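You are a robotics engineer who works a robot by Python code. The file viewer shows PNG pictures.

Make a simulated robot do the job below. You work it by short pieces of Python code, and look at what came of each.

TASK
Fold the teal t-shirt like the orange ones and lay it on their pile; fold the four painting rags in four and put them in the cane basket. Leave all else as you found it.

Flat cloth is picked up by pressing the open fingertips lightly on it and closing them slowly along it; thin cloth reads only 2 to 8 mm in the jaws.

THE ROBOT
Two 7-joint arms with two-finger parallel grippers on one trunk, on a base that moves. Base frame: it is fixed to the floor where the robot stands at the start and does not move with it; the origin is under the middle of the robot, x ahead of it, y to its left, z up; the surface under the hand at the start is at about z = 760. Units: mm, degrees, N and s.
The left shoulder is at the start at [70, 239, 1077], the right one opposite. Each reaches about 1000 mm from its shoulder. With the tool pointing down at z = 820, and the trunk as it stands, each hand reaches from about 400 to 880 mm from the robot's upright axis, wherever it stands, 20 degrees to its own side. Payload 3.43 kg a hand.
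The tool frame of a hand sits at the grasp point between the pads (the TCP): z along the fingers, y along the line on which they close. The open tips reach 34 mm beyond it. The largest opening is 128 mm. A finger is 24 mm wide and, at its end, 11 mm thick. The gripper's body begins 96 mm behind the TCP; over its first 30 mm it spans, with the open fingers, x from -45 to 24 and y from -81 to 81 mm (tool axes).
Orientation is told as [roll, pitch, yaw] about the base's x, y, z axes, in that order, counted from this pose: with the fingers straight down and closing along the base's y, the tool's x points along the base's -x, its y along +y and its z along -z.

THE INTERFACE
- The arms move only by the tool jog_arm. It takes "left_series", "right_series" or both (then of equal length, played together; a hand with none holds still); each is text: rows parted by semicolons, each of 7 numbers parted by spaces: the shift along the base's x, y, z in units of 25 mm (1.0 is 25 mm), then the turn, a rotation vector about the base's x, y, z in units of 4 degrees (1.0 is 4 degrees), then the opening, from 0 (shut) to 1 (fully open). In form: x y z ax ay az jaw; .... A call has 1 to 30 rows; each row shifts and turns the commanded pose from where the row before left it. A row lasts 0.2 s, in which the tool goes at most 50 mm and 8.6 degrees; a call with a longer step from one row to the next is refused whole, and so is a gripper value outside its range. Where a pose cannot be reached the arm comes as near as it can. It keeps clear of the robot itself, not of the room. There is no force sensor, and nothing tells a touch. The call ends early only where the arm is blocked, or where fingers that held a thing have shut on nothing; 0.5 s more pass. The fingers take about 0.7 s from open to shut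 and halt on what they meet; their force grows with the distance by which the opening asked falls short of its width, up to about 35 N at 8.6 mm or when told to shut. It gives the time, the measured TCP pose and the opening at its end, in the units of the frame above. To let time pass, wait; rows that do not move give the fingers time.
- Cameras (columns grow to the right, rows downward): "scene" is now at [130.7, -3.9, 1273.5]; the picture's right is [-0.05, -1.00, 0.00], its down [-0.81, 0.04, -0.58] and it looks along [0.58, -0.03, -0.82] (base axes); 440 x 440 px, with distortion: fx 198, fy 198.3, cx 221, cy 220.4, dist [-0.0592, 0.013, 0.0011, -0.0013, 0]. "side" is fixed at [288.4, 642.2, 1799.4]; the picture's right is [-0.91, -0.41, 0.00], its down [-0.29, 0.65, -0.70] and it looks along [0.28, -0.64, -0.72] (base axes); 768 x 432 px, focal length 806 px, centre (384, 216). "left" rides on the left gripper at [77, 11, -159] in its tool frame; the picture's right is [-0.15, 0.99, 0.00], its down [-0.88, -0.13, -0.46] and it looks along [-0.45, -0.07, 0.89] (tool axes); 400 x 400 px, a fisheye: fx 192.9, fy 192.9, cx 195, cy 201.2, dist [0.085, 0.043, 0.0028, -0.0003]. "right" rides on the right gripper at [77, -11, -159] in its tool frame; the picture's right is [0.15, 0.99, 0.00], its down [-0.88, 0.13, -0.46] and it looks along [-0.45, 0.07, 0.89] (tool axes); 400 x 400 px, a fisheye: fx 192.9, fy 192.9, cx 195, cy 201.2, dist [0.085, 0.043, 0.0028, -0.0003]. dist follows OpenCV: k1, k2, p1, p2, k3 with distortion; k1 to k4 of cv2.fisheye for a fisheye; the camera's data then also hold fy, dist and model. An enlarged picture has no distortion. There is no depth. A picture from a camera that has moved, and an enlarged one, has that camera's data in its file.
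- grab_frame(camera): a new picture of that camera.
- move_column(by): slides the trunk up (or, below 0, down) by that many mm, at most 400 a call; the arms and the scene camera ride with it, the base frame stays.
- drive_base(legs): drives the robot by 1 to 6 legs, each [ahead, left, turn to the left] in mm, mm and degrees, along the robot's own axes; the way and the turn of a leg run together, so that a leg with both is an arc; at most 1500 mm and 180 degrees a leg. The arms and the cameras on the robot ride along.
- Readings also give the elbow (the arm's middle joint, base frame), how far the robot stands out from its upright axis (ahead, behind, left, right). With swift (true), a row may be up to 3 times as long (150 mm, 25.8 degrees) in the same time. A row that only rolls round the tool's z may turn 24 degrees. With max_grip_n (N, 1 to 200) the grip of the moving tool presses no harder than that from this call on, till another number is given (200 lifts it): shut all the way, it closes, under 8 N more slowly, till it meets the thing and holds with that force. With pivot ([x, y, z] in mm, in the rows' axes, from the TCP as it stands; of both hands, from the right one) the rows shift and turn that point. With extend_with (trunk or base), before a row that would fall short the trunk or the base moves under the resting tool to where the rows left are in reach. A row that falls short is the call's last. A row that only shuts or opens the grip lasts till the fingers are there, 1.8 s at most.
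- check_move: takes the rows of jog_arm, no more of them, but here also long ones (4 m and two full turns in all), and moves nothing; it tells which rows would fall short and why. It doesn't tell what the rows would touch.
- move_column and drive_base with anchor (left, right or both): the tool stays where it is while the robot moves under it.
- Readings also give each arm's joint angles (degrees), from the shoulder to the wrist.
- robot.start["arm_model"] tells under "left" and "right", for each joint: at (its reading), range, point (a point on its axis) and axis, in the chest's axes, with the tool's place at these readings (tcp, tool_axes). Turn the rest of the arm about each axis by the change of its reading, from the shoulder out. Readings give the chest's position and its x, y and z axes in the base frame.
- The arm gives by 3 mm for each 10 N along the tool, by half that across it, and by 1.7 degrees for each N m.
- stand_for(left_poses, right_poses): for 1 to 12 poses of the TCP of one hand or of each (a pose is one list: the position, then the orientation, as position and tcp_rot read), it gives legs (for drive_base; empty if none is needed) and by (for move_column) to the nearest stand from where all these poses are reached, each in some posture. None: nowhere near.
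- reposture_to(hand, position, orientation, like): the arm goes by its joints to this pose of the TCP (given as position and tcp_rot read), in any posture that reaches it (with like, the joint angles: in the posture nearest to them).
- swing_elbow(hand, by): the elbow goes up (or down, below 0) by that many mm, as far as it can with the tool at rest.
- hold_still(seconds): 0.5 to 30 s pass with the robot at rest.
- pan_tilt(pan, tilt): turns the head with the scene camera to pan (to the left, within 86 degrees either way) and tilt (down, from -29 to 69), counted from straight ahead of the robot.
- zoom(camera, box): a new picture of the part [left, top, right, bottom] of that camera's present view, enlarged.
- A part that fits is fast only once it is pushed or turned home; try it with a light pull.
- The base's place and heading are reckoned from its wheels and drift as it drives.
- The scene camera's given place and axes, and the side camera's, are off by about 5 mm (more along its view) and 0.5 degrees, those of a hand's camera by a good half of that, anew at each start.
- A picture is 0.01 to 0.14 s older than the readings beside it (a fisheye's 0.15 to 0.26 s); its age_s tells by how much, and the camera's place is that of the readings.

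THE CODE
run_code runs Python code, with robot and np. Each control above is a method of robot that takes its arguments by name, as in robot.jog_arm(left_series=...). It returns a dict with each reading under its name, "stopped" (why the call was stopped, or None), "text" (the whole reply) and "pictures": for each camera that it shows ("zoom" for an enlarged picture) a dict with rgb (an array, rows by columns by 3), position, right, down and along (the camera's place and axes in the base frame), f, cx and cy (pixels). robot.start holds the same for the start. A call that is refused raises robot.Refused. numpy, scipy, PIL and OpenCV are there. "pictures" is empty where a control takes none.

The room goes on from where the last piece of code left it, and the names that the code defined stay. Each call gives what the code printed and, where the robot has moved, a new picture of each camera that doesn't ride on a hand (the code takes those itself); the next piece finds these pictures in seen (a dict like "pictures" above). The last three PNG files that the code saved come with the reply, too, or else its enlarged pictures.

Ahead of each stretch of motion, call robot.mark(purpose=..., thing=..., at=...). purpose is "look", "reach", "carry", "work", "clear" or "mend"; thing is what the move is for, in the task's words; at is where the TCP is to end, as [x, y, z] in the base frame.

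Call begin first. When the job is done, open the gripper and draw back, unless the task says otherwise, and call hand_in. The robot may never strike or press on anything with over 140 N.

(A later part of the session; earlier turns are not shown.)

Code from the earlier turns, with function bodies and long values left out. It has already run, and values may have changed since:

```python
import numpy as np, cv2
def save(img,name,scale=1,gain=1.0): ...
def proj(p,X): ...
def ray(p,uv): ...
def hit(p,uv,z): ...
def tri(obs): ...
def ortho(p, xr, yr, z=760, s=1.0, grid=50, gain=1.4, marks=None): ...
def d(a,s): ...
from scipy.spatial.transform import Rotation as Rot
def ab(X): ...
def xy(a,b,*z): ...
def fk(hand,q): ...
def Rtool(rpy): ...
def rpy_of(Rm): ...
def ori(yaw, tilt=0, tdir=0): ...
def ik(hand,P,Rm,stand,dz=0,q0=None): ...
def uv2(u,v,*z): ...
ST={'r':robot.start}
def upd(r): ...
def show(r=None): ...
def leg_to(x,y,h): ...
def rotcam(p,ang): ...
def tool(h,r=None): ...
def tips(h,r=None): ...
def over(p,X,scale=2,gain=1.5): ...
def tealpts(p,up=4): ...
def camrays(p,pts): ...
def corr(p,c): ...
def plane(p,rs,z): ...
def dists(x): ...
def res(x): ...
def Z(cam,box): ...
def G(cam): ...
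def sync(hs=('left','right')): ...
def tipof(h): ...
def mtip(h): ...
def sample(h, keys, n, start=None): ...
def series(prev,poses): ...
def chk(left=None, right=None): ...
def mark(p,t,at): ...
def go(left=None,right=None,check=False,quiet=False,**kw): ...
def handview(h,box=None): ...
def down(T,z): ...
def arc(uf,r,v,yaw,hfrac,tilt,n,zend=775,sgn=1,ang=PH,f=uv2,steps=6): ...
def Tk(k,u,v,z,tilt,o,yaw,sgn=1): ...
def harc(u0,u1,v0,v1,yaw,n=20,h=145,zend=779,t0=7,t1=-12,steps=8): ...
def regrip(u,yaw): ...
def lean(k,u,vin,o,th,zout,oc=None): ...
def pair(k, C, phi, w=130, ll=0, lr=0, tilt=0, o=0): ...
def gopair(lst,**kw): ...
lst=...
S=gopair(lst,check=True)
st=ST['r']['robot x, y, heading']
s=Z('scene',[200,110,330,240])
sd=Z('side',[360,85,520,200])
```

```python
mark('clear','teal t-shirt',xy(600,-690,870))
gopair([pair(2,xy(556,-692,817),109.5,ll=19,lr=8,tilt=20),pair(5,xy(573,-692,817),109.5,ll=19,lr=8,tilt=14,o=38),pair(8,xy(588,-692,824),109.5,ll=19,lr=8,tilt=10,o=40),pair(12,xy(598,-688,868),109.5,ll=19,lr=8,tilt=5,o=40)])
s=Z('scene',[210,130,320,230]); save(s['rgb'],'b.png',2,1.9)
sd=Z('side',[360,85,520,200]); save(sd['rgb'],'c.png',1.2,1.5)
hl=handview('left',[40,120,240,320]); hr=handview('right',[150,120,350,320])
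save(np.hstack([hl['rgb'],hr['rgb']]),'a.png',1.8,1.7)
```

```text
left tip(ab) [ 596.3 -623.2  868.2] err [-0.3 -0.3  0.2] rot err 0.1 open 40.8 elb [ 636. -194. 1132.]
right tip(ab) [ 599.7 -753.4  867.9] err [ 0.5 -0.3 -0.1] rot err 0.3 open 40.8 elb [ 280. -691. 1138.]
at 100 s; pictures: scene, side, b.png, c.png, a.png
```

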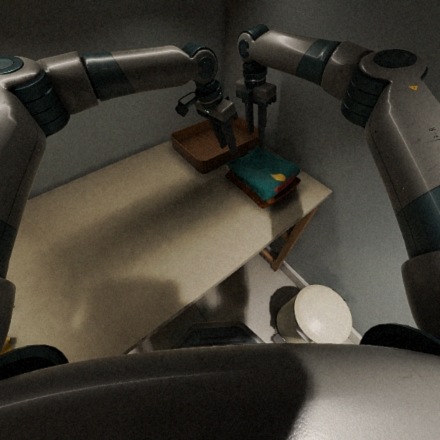

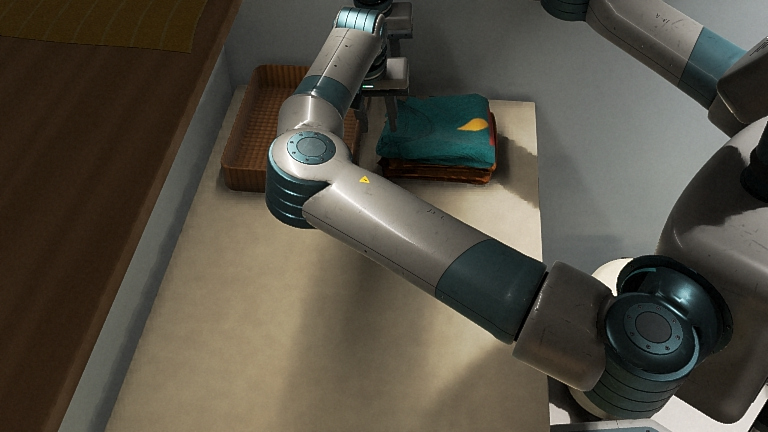

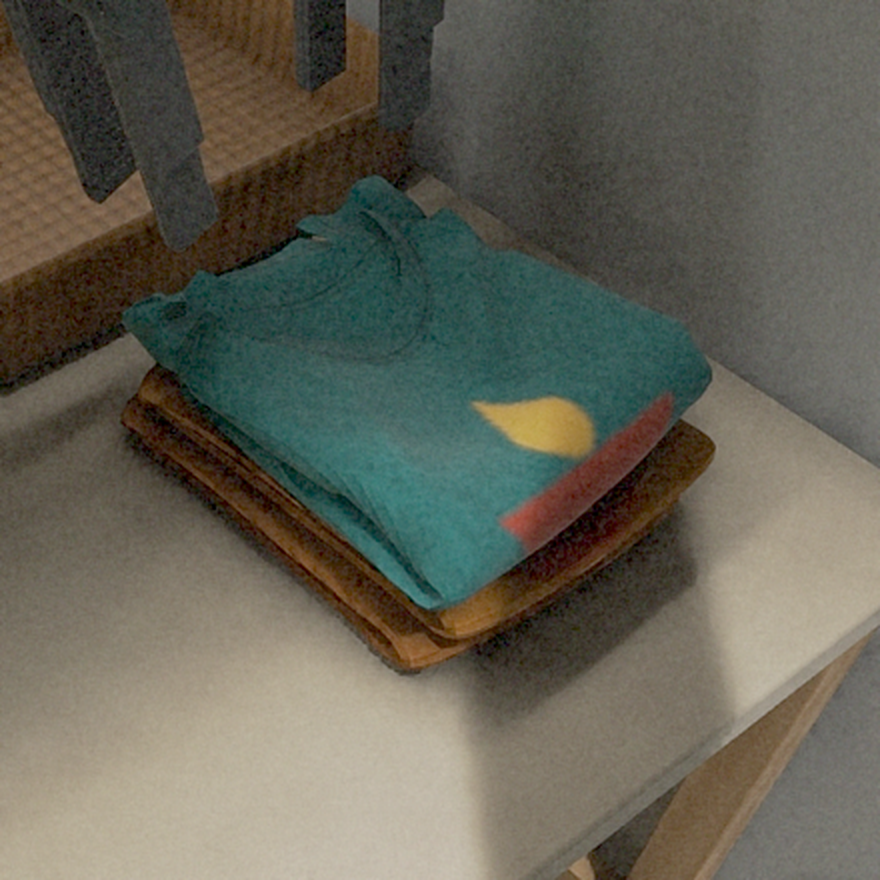

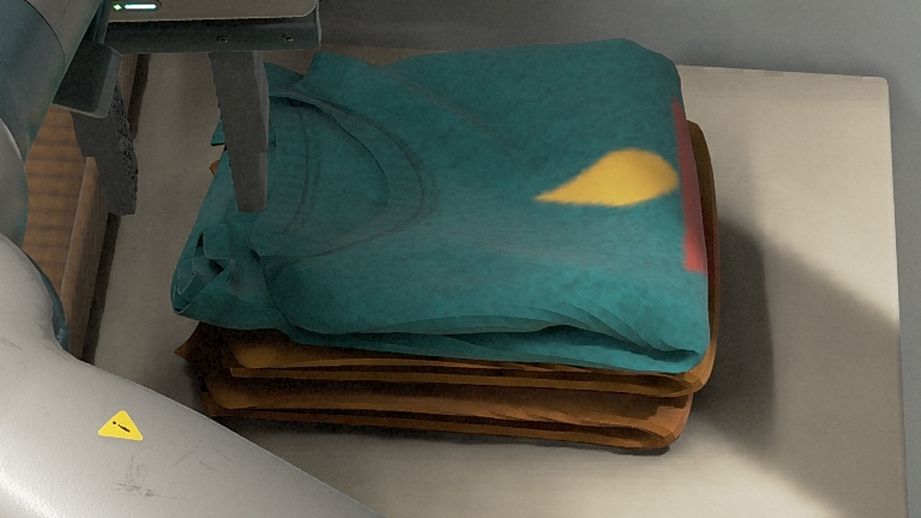

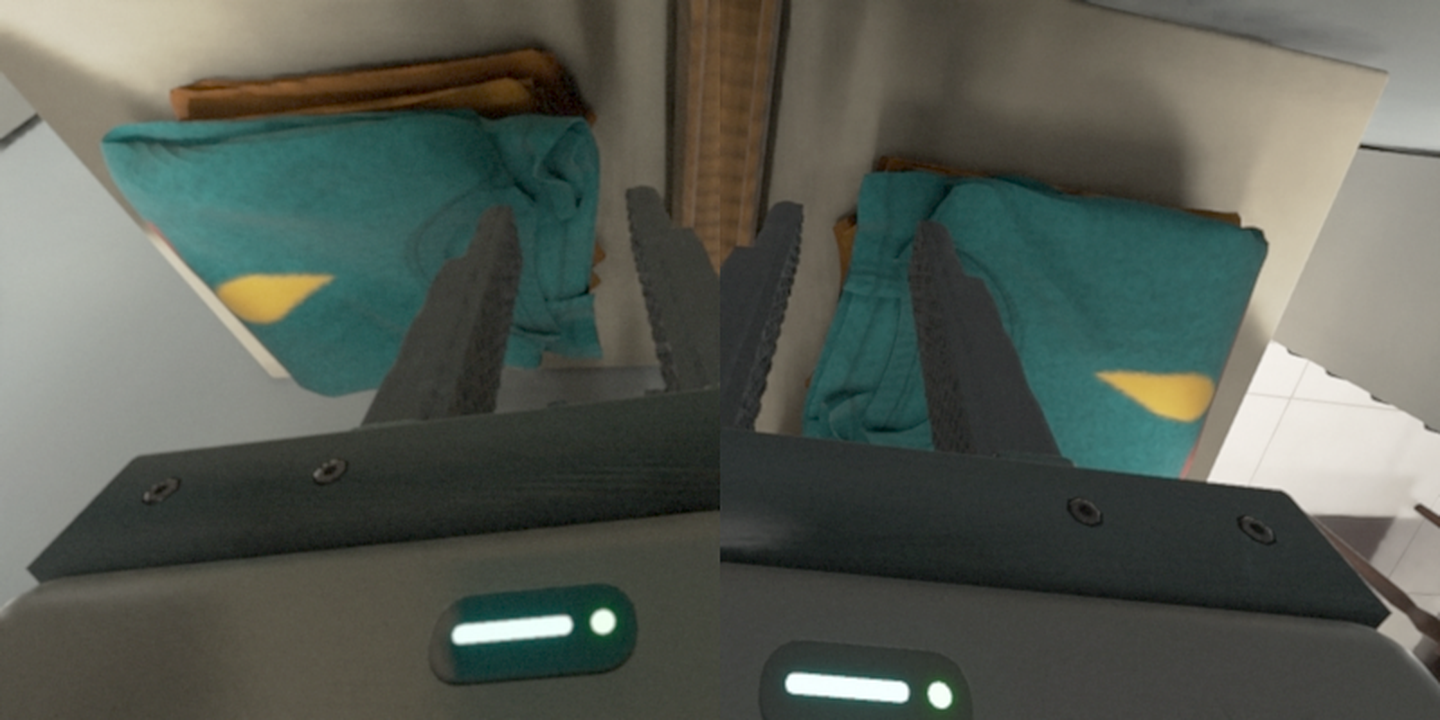

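```python
def T3(*o):
    X,e=tri([(p,d(px,sc)) for p,px,sc in o]); return ab(X).round(1),np.round(e,1)
print('flame tip',T3((s,(471,403),2),(sd,(534,199),1.2),(hl,(332,276),1.8),(hr,(1096-720,373),1.8)))
print('red L',T3((s,(502,521),2),(sd,(688,270),1.2)))
print('red R',T3((s,(668,393),2),(sd,(675,100),1.2)))
print('near left corner',T3((s,(430,608),2),(sd,(700,368),1.2),(hl,(104,140),1.8)))
print('far left corner',T3((s,(123,318),2),(sd,(172,305),1.2),(hl,(590,122),1.8)))
save(np.hstack([ortho(rotcam(q,18.3),(340,660),(-830,-560),z=818,s=2,grid=20) for q in (sd,hl,hr)]),'a.png')
```

```text
flame tip (array([ 456.2, -686. ,  822.1]), array([1.1, 4.2, 2.3, 1.5]))
red L (array([ 395.9, -639. ,  827.5]), array([1.5, 1.5]))
red R (array([ 402.4, -747.2,  830.8]), array([1.3, 1.3]))
near left corner (array([ 388. , -594.7,  816.3]), array([0.5, 3.6, 4.1]))
far left corner (array([ 602.8, -614.4,  810. ]), array([0.6, 2.9, 2.4]))
at 100 s; pictures: a.png
```

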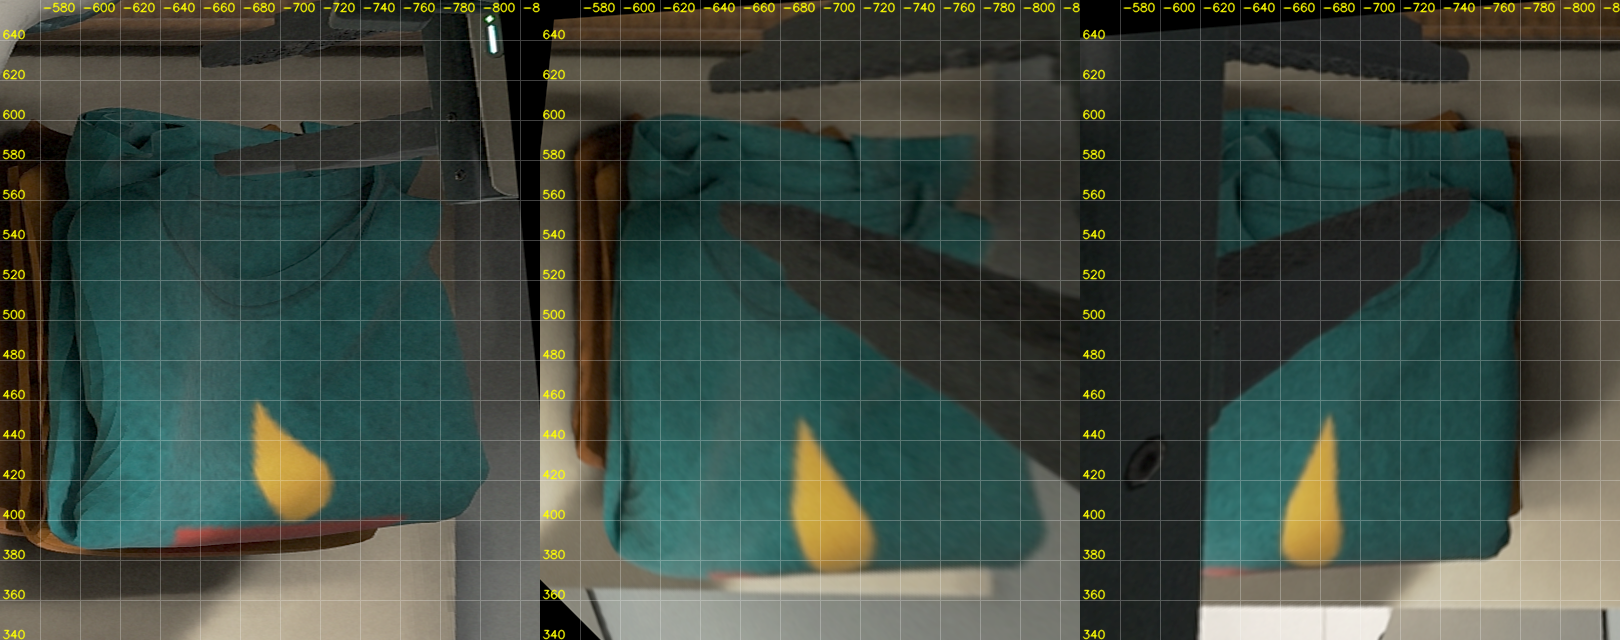

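```python
mark('work','teal t-shirt',xy(432,-690,816))
gopair([pair(6,xy(455,-690,880),109.5,w=122,ll=19,lr=7,o=30),pair(9,xy(432,-690,850),109.5,w=118,ll=19,lr=7,o=30),pair(13,xy(432,-690,817),109.5,w=118,ll=19,lr=7,o=30)])
sd1=Z('side',[360,85,520,200]); save(sd1['rgb'],'a.png',1.2,1.5)
mark('clear','teal t-shirt',xy(440,-660,900))
gopair([pair(3,xy(432,-688,860),109.5,w=120,ll=19,lr=7,o=30),pair(6,xy(445,-665,905),107,w=140,ll=17,lr=7,o=30)])
s=Z('scene',[210,130,320,230]); save(s['rgb'],'b.png',2,1.9)
sd=Z('side',[360,85,520,200]); save(sd['rgb'],'c.png',1.2,1.5)
```

```text
left tip(ab) [ 429.7 -631.1  818.2] err [-1.  -0.4  1.2] rot err 0.1 open 29.8 elb [ 597. -256. 1141.]
right tip(ab) [ 433.  -749.3  817.5] err [-0.1 -0.4  0.5] rot err 0.4 open 28.7 elb [ 105. -800. 1125.]
left tip(ab) [ 446.3 -595.6  905. ] err [-0.1 -0.7  0. ] rot err 0.3 open 29.8 elb [ 608. -219. 1193.]
right tip(ab) [ 442.8 -736.   904.7] err [-0.3 -1.1 -0.3] rot err 0.3 open 28.8 elb [ 114. -790. 1170.]
at 105 s; pictures: scene, side, a.png, b.png, c.png
```

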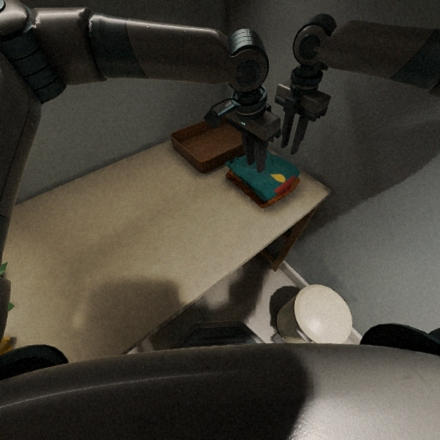

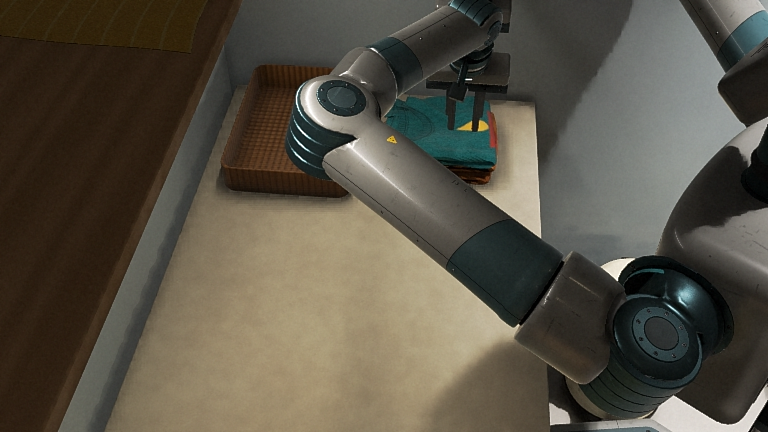

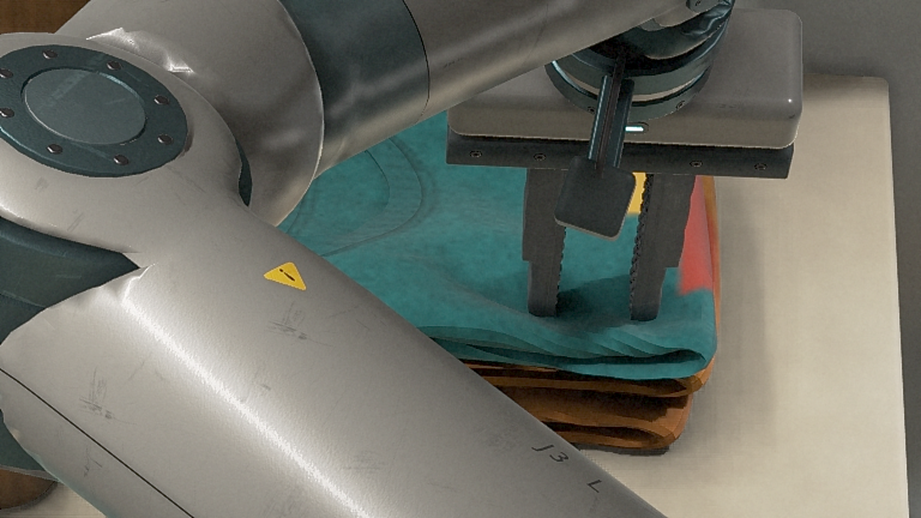

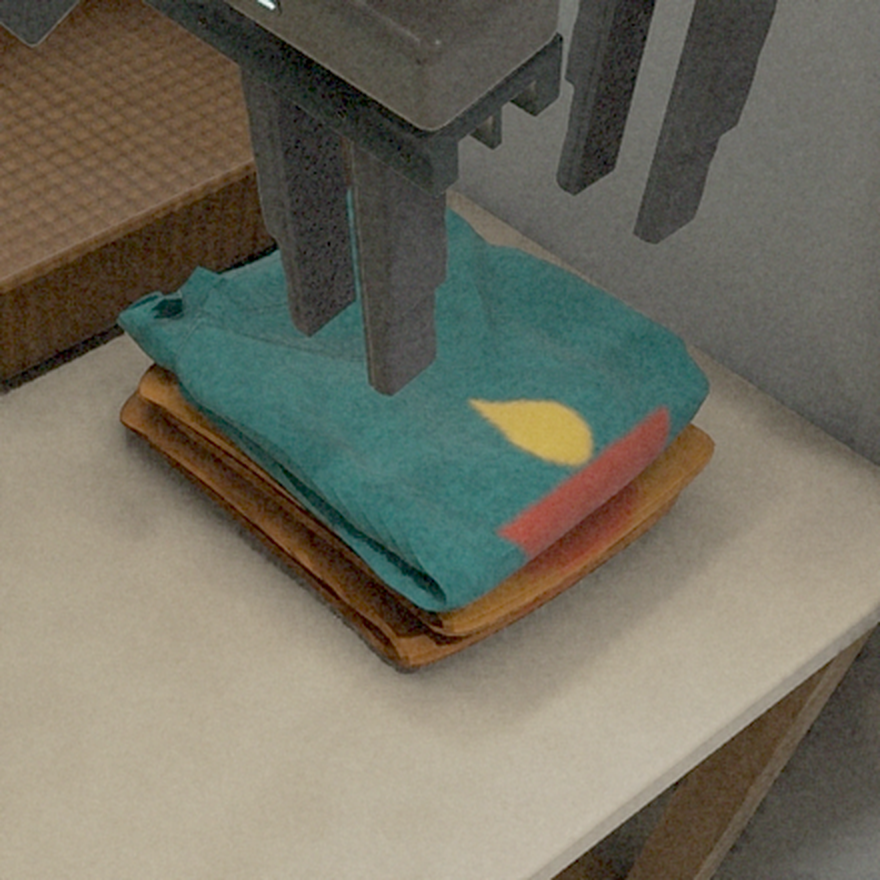

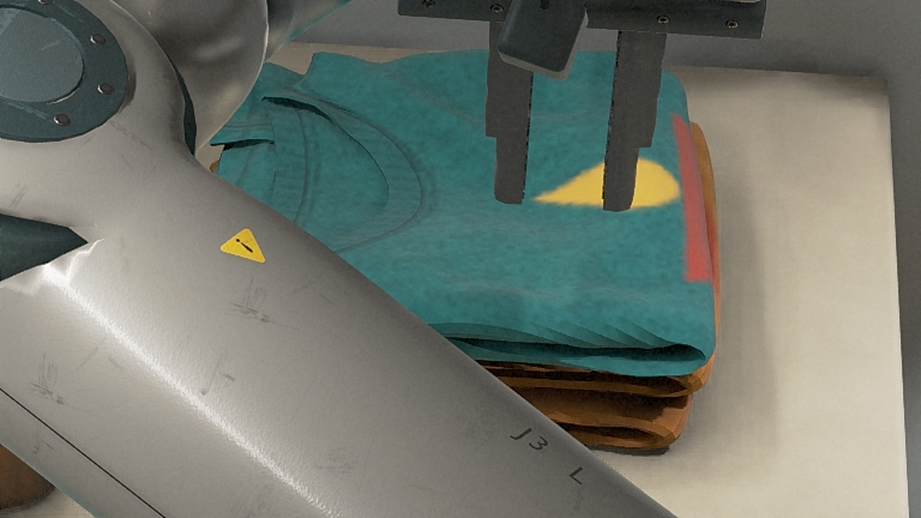

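```python
mark('reach','painting rags',xy(620,110,850))
tx,ty=xy(50,-120)
r=upd(robot.drive_base(legs=[leg_to(tx,ty,29)])); show(); sync()
def boxof(cam,pts,m=6):
    p=G(cam); uv=proj(p,np.array(pts)); lo=uv.min(0)-m; hi=uv.max(0)+m; H,W=p['rgb'].shape[:2]
    return [max(0,lo[0]),max(0,lo[1]),min(W,hi[0]),min(H,hi[1])]
def look(cam,a0,a1,b0,b1,z0=760,z1=800):
    return Z(cam,boxof(cam,[xy(a,b,z) for a in(a0,a1) for b in(b0,b1) for z in(z0,z1)],2))
def top(p,a0,a1,b0,b1,z=761,s=3,grid=20,gain=1.6): return ortho(rotcam(p,18.3),(a0,a1),(b0,b1),z=z,s=s,grid=grid,gain=gain)
sg=look('scene',520,740,80,310); sy=look('scene',310,540,80,310); sp=look('scene',730,930,90,310)
save(sg['rgb'],'a.png',2,1.7); save(sy['rgb'],'b.png',2,1.7); save(sp['rgb'],'c.png',2,1.8)
```

```text
left [629.7, 88.0, 938.1] [-0.1, -16.7, -24.9] open 29.8 q [106.4, 8.6, -96.1, 99.1, 95.7, -70.1, 35.4] elb(ab) [ 461.  252. 1193.]
right [762.5, 26.5, 938.5] [0.1, 6.7, 155.1] open 28.8 q [106.3, 38.3, -99.1, 95.7, 96.3, -92.3, -68.2] elb(ab) [ 555. -496. 1170.]
base [85.1, -95.6, 30.6] t 107.5 chest [87.6, -94.3, 1075.0]
at 108 s; pictures: scene, side, a.png, b.png, c.png
```

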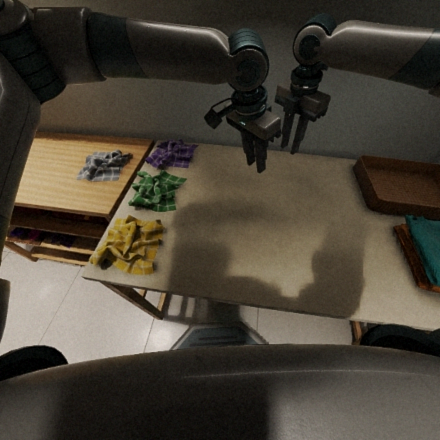

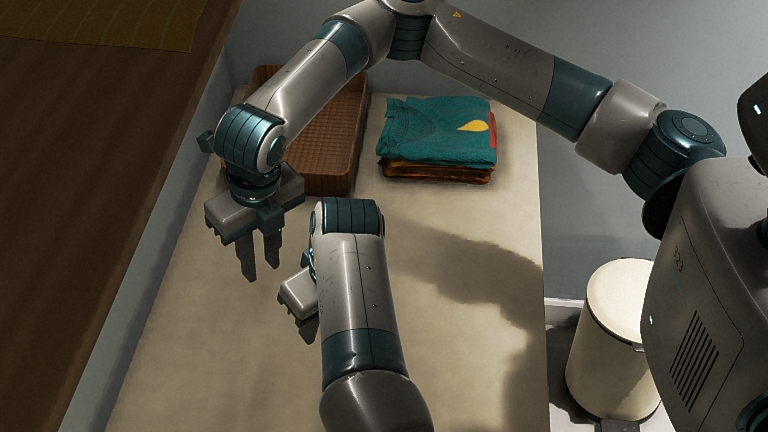

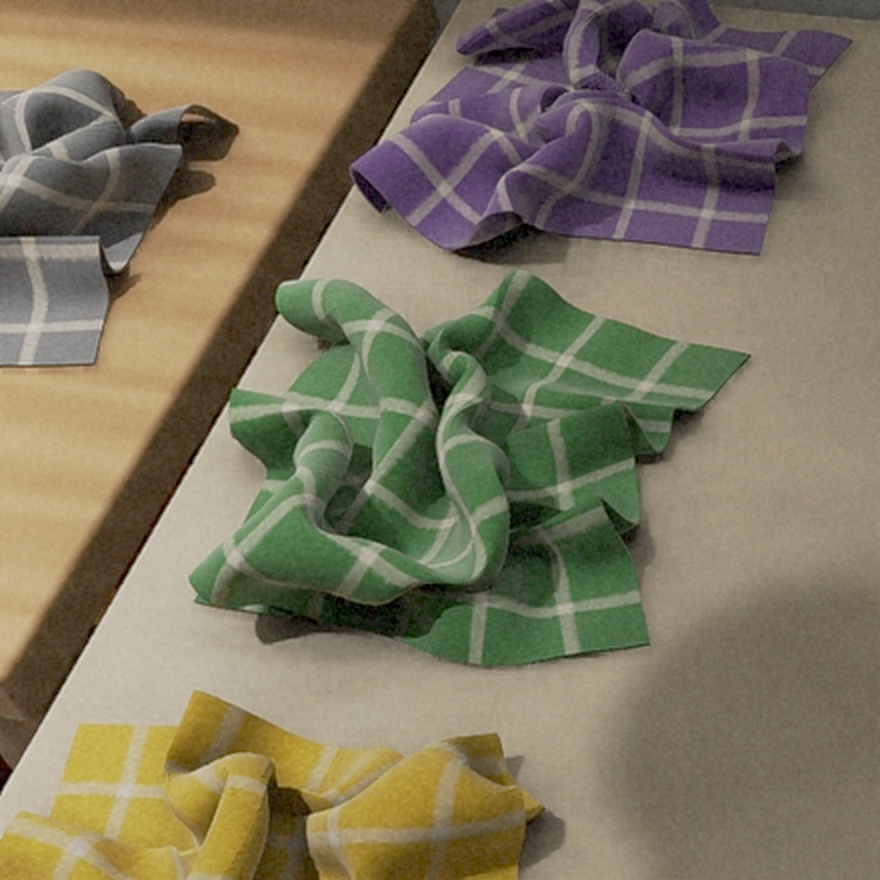

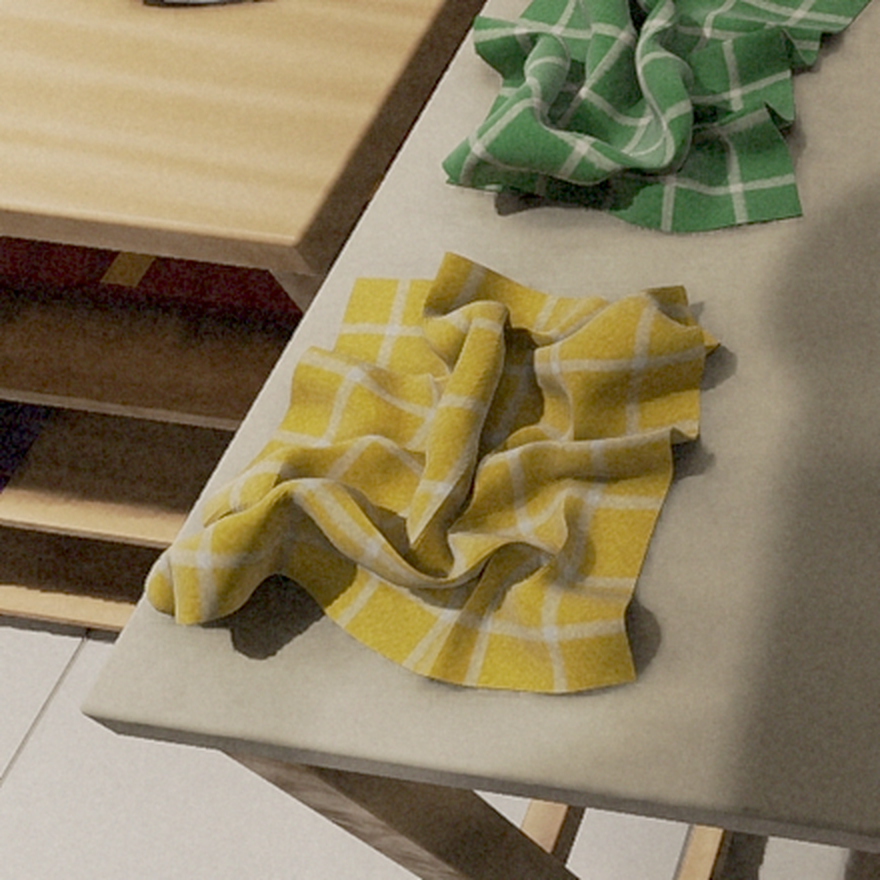

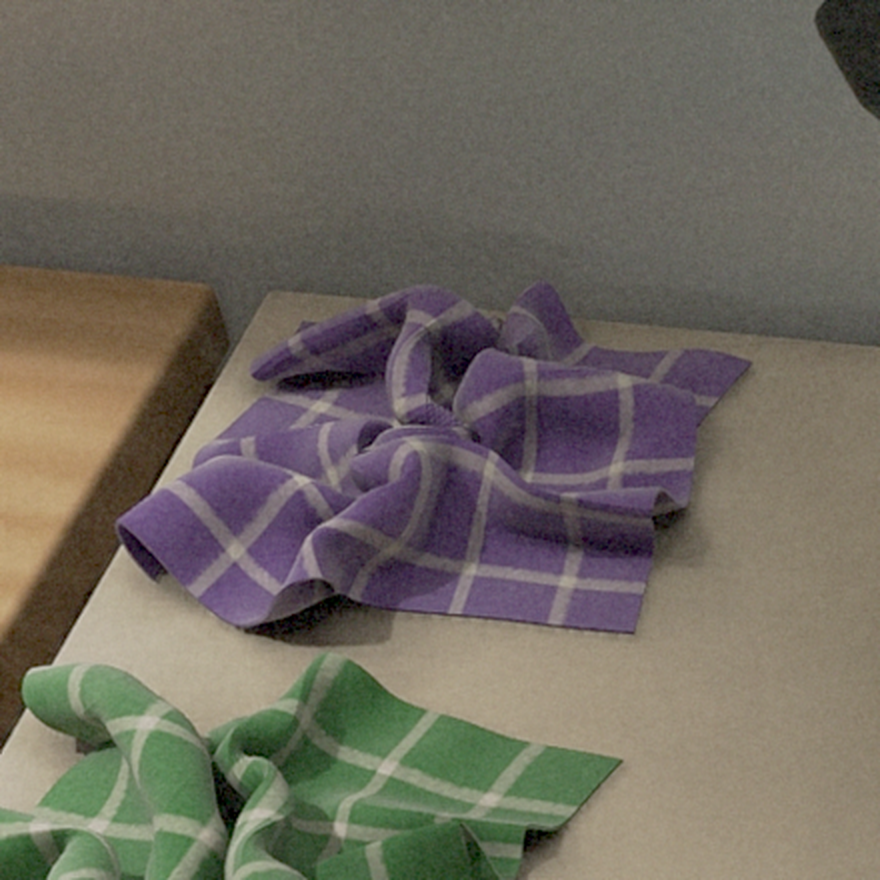

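```python
lg=look('left',520,740,80,310)
save(np.hstack([top(sg,510,750,70,310,s=3.4),top(lg,510,750,70,310,s=3.4)]),'a.png')
save(lg['rgb'],'b.png',2,1.5)
print('A',ab(hit(sg,d((750,354),2),761)),'B',ab(hit(sg,d((650,645),2),761)))
print(ab(hit(G('scene'),(84,279),760)))
```

```text
A [699.9 117.2 761. ] B [551.3 113.  761. ]
[285.5 288.8 760. ]
at 108 s; pictures: a.png, b.png
```

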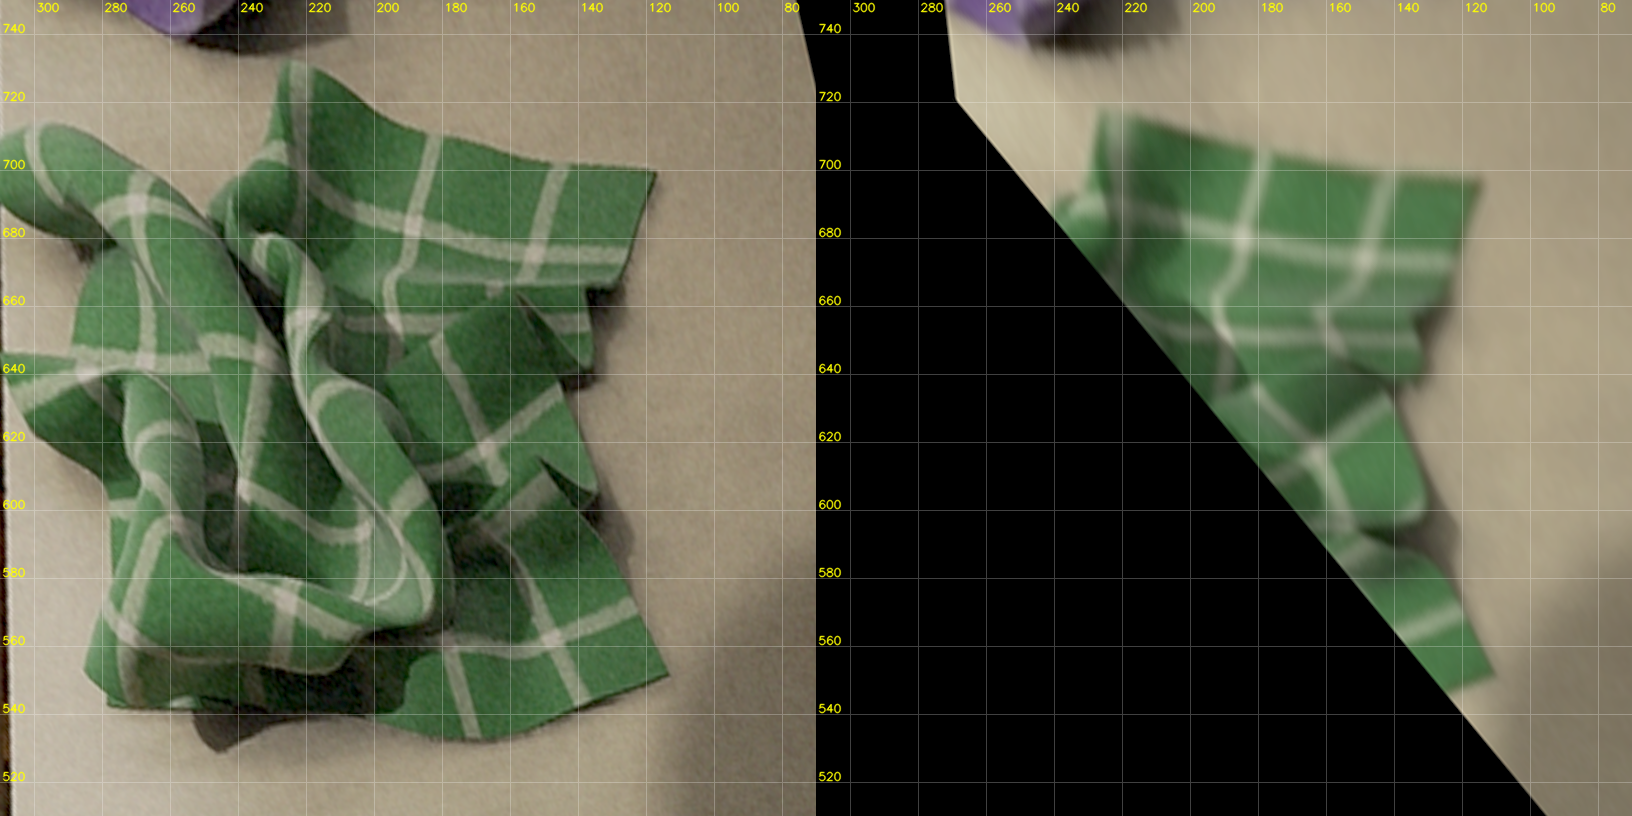

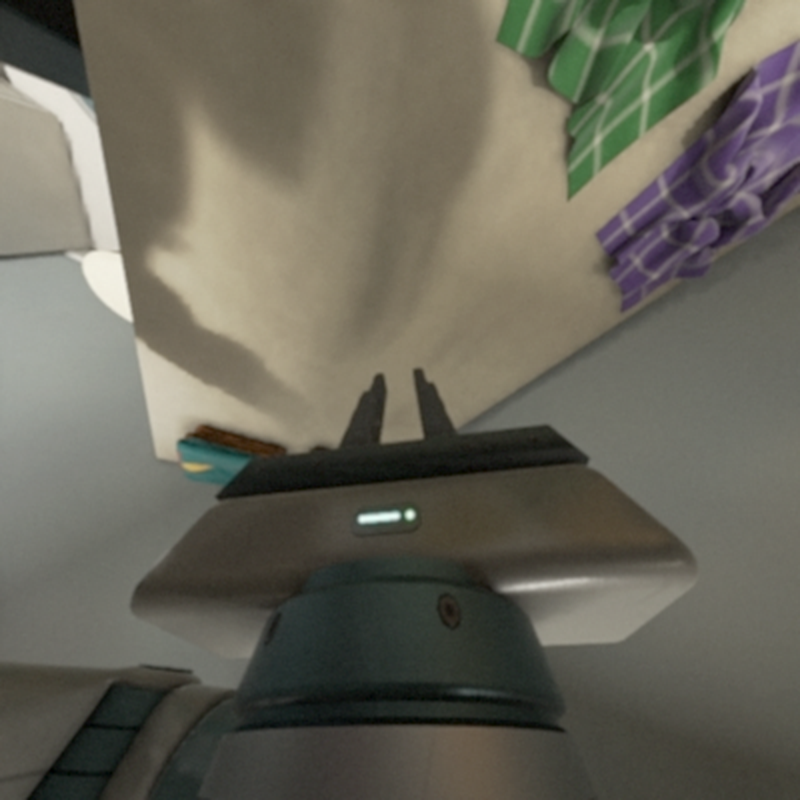

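```python
def dirv(h): return np.array([np.cos(np.radians(h+18.3)),np.sin(np.radians(h+18.3)),0.])
def gori(h,hin,tilt=0,lean=0,flip=False):
    # hin: table heading from the outer to the inner finger; tilt>0 fingers point inward; camera on the outer side of the pair
    base=hin+18.3-90
    yaw=base-180 if (h=='left')!=flip else base
    Rm=ori(yaw,tilt,hin+18.3)
    if lean:  # wrist leans toward the camera's side
        Rm=Rm@Rot.from_euler('y',-lean,degrees=True).as_matrix()
    return Rm
Rt=gori('left',84,0,10); print(Rt[:,0],Rt[:,2])
GA=xy(688,135,0); GB=xy(559,132,0); zz=lambda z:np.array([0,0,z])
mark('reach','green painting rag',GA+zz(760))
S=go(left=[(9,xy(690,110,870),gori('left',84+55,0,4),34),(17,GA+zz(812),gori('left',84+6,3,3),34),(20,GA+zz(785),gori('left',84,3,3),34)],
   right=[(8,xy(600,-130,880),gori('right',106+55,0,0),34),(17,GB+zz(815)+xy(0,-12,0),gori('right',106+5,3,3),34),(20,GB+zz(785),gori('right',106,3,3),34)],check=True)
```

```text
[ 1.   0.2 -0.2] [-0.2 -0.  -1. ]
rows 28
every row is in reach
at 108 s; pictures: scene, side
```

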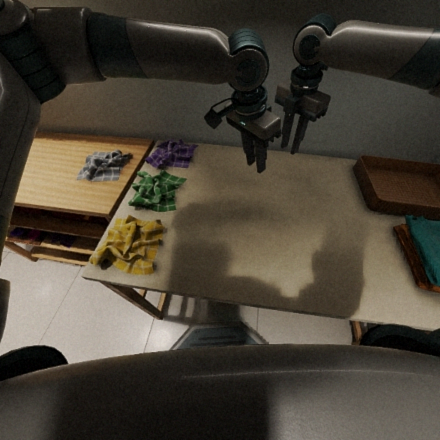

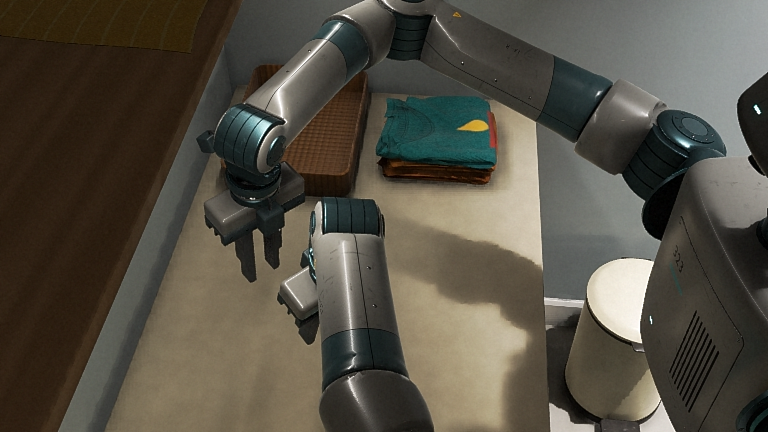

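```python
go(left=[(9,xy(665,60,875),gori('left',84+84,0,8),34),(18,GA+zz(815),gori('left',84+15,2,3),34),(21,GA+zz(785),gori('left',84,3,3),34)],
   right=[(9,xy(620,-100,880),gori('right',106+68,0,-2),34),(18,GB+zz(815)+xy(0,-14,0),gori('right',106+12,2,3),34),(21,GB+zz(785),gori('right',106,3,3),34)])
def hv(z=761,box=[140,120,270,250]):
    global hl,hr
    hl=handview('left',box); hr=handview('right',box)
    save(np.hstack([over(hl,down(tips('left'),z),1.9),over(hr,down(tips('right'),z),1.9)]),'a.png')
def foot(h): return [ab(t) for t in tips(h)]
def htop(z=761,R=55,name='b.png',hs=('left','right'),gain=1.6):
    ims=[]
    for h in hs:
        c=ab(mtip(h)).round(-1); p=hl if h=='left' else hr
        ims.append(ortho(rotcam(p,18.3),(c[0]-R,c[0]+R),(c[1]-R,c[1]+R),z=z,s=330/R,grid=10,gain=gain,marks=foot(h)))
    n=min(i.shape[0] for i in ims); save(np.hstack([i[:n] for i in ims]),name)
hv(); htop()
```

```text
left tip(ab) [688.2 135.6 784.5] err [ 0.   0.6 -0.5] rot err 0.3 open 32.8 elb [ 441.  341. 1086.]
right tip(ab) [558.5 132.8 784.9] err [-0.7  0.6 -0.1] rot err 0.3 open 31.8 elb [ 574. -212. 1141.]
at 113 s; pictures: scene, side, a.png, b.png
```

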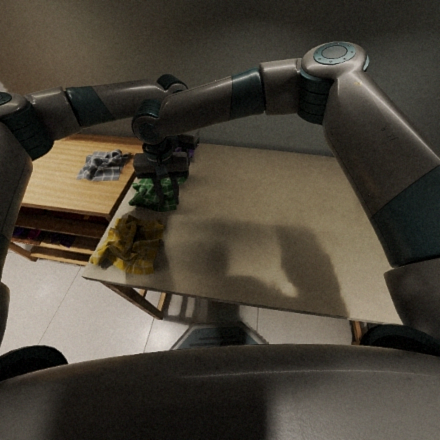

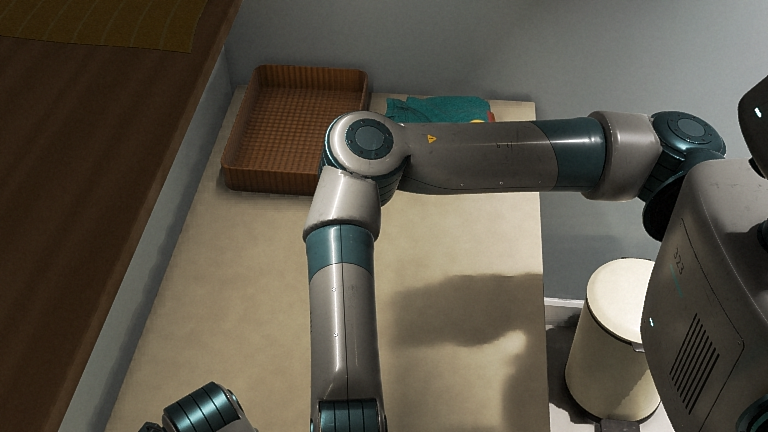

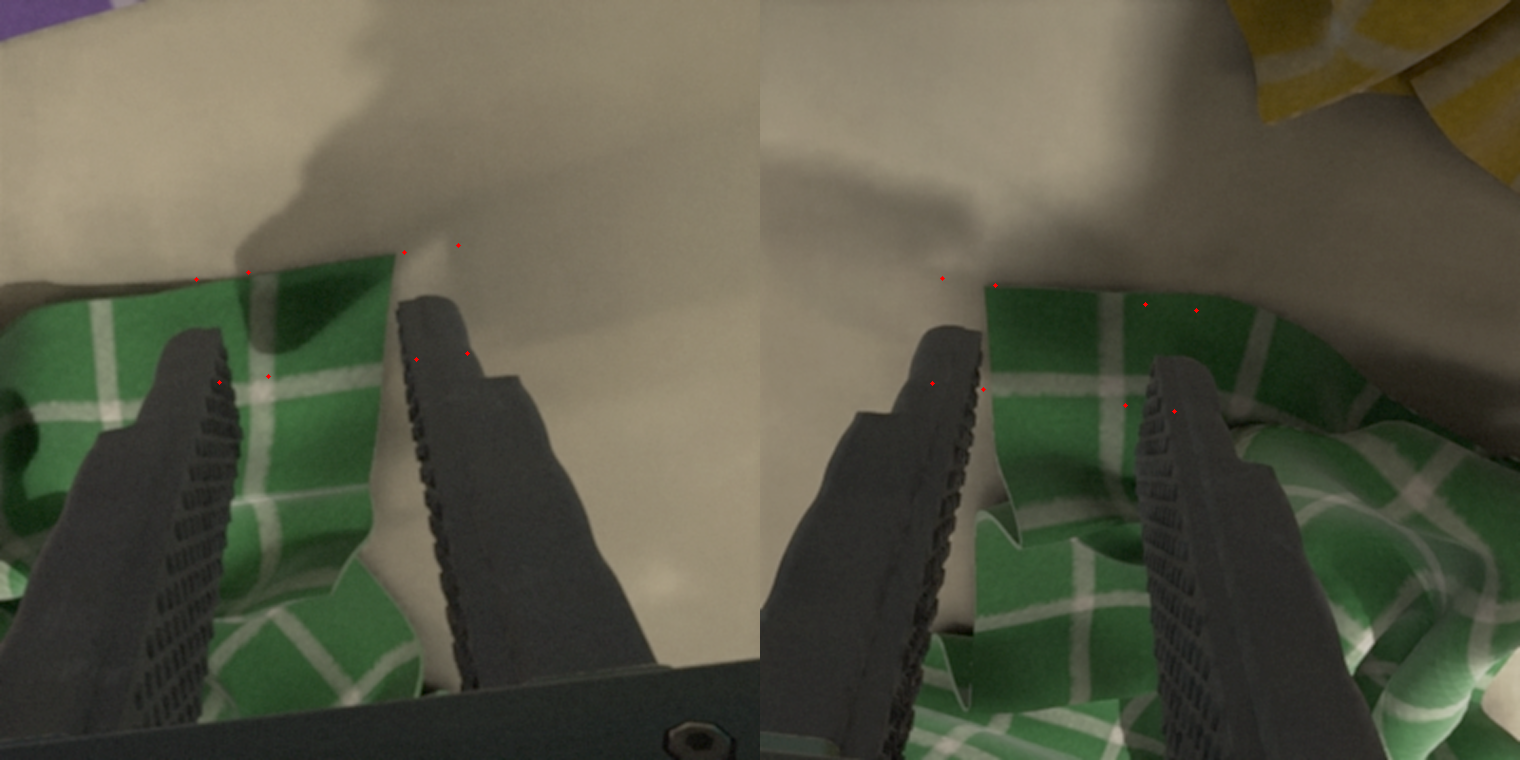

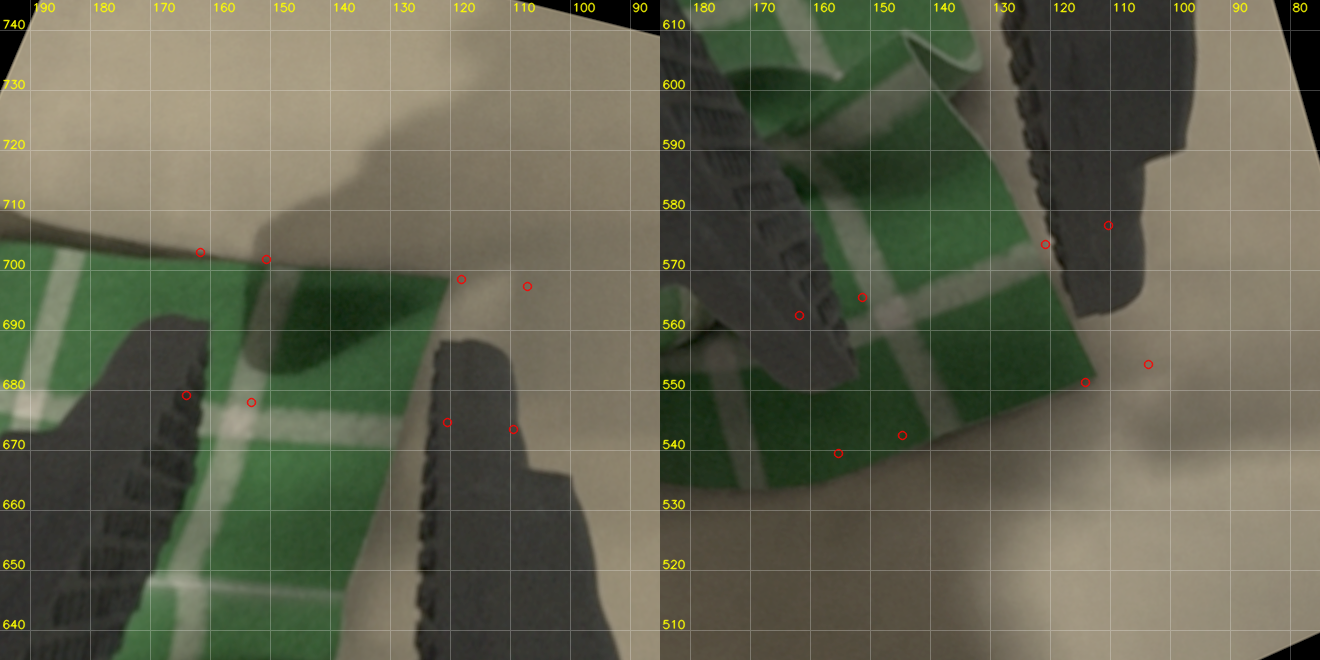

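```python
def pinchkeys(P,Rm,o,hin,z=759,zc=None,n0=4):
    P=np.array([P[0],P[1],z]); e=dirv(hin)
    return [(n0,P+zz(1),Rm,o),(n0+1,P+e*1.5,None,o),(n0+7,P+e*(o/2-3)+zz((zc or z)-z),None,0),(n0+8,None,None,0)]
go(left=pinchkeys(xy(685,138),gori('left',82,3,1),34,82),right=pinchkeys(xy(561,130),gori('right',107,3,1),34,107))
hv(box=[160,140,250,230])
```

```text
left tip(ab) [687.6 149.9 761.6] err [ 1.2 -1.7  2.6] rot err 0.3 open 0.0 elb [ 433.  356. 1075.]
right tip(ab) [557.5 142.9 761. ] err [ 0.7 -0.3  2. ] rot err 0.3 open 2.8 elb [ 573. -199. 1118.]
at 116 s; pictures: scene, side, a.png
```

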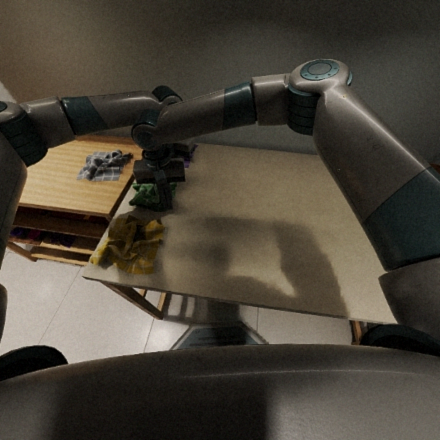

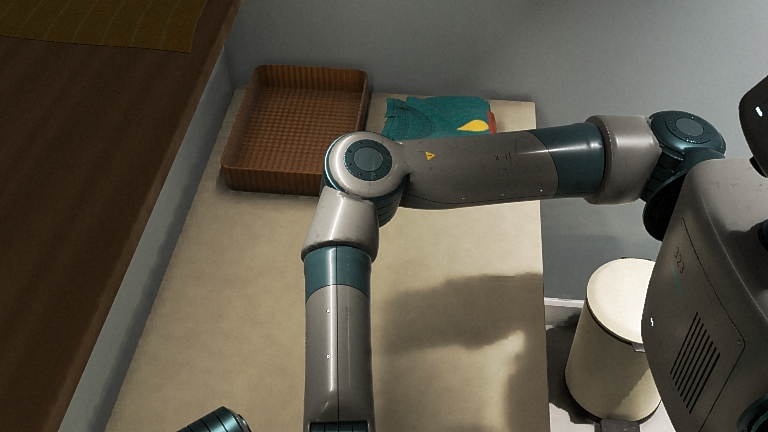

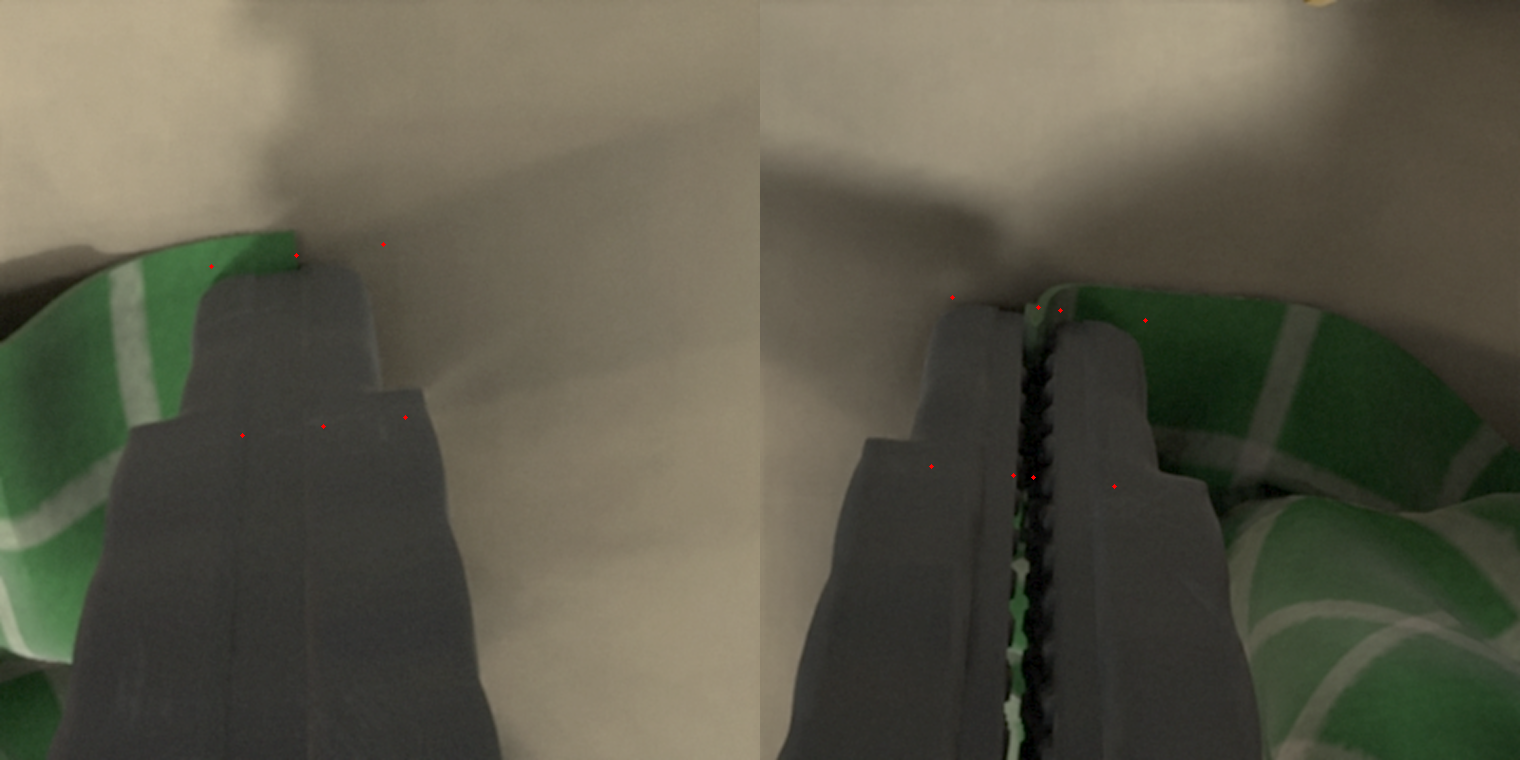

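```python
mark('mend','green painting rag',xy(688,165,760))
go(left=[(2,xy(687,151,775),None,12),(5,xy(688,165,783),gori('left',84,0,0),32)])
hv(); htop(hs=('left',))
```

```text
left tip(ab) [688.9 165.2 782.9] err [ 0.8  0.4 -0.1] rot err 0.4 open 32.0 elb [ 421.  374. 1081.]
at 118 s; pictures: scene, side, a.png, b.png
```

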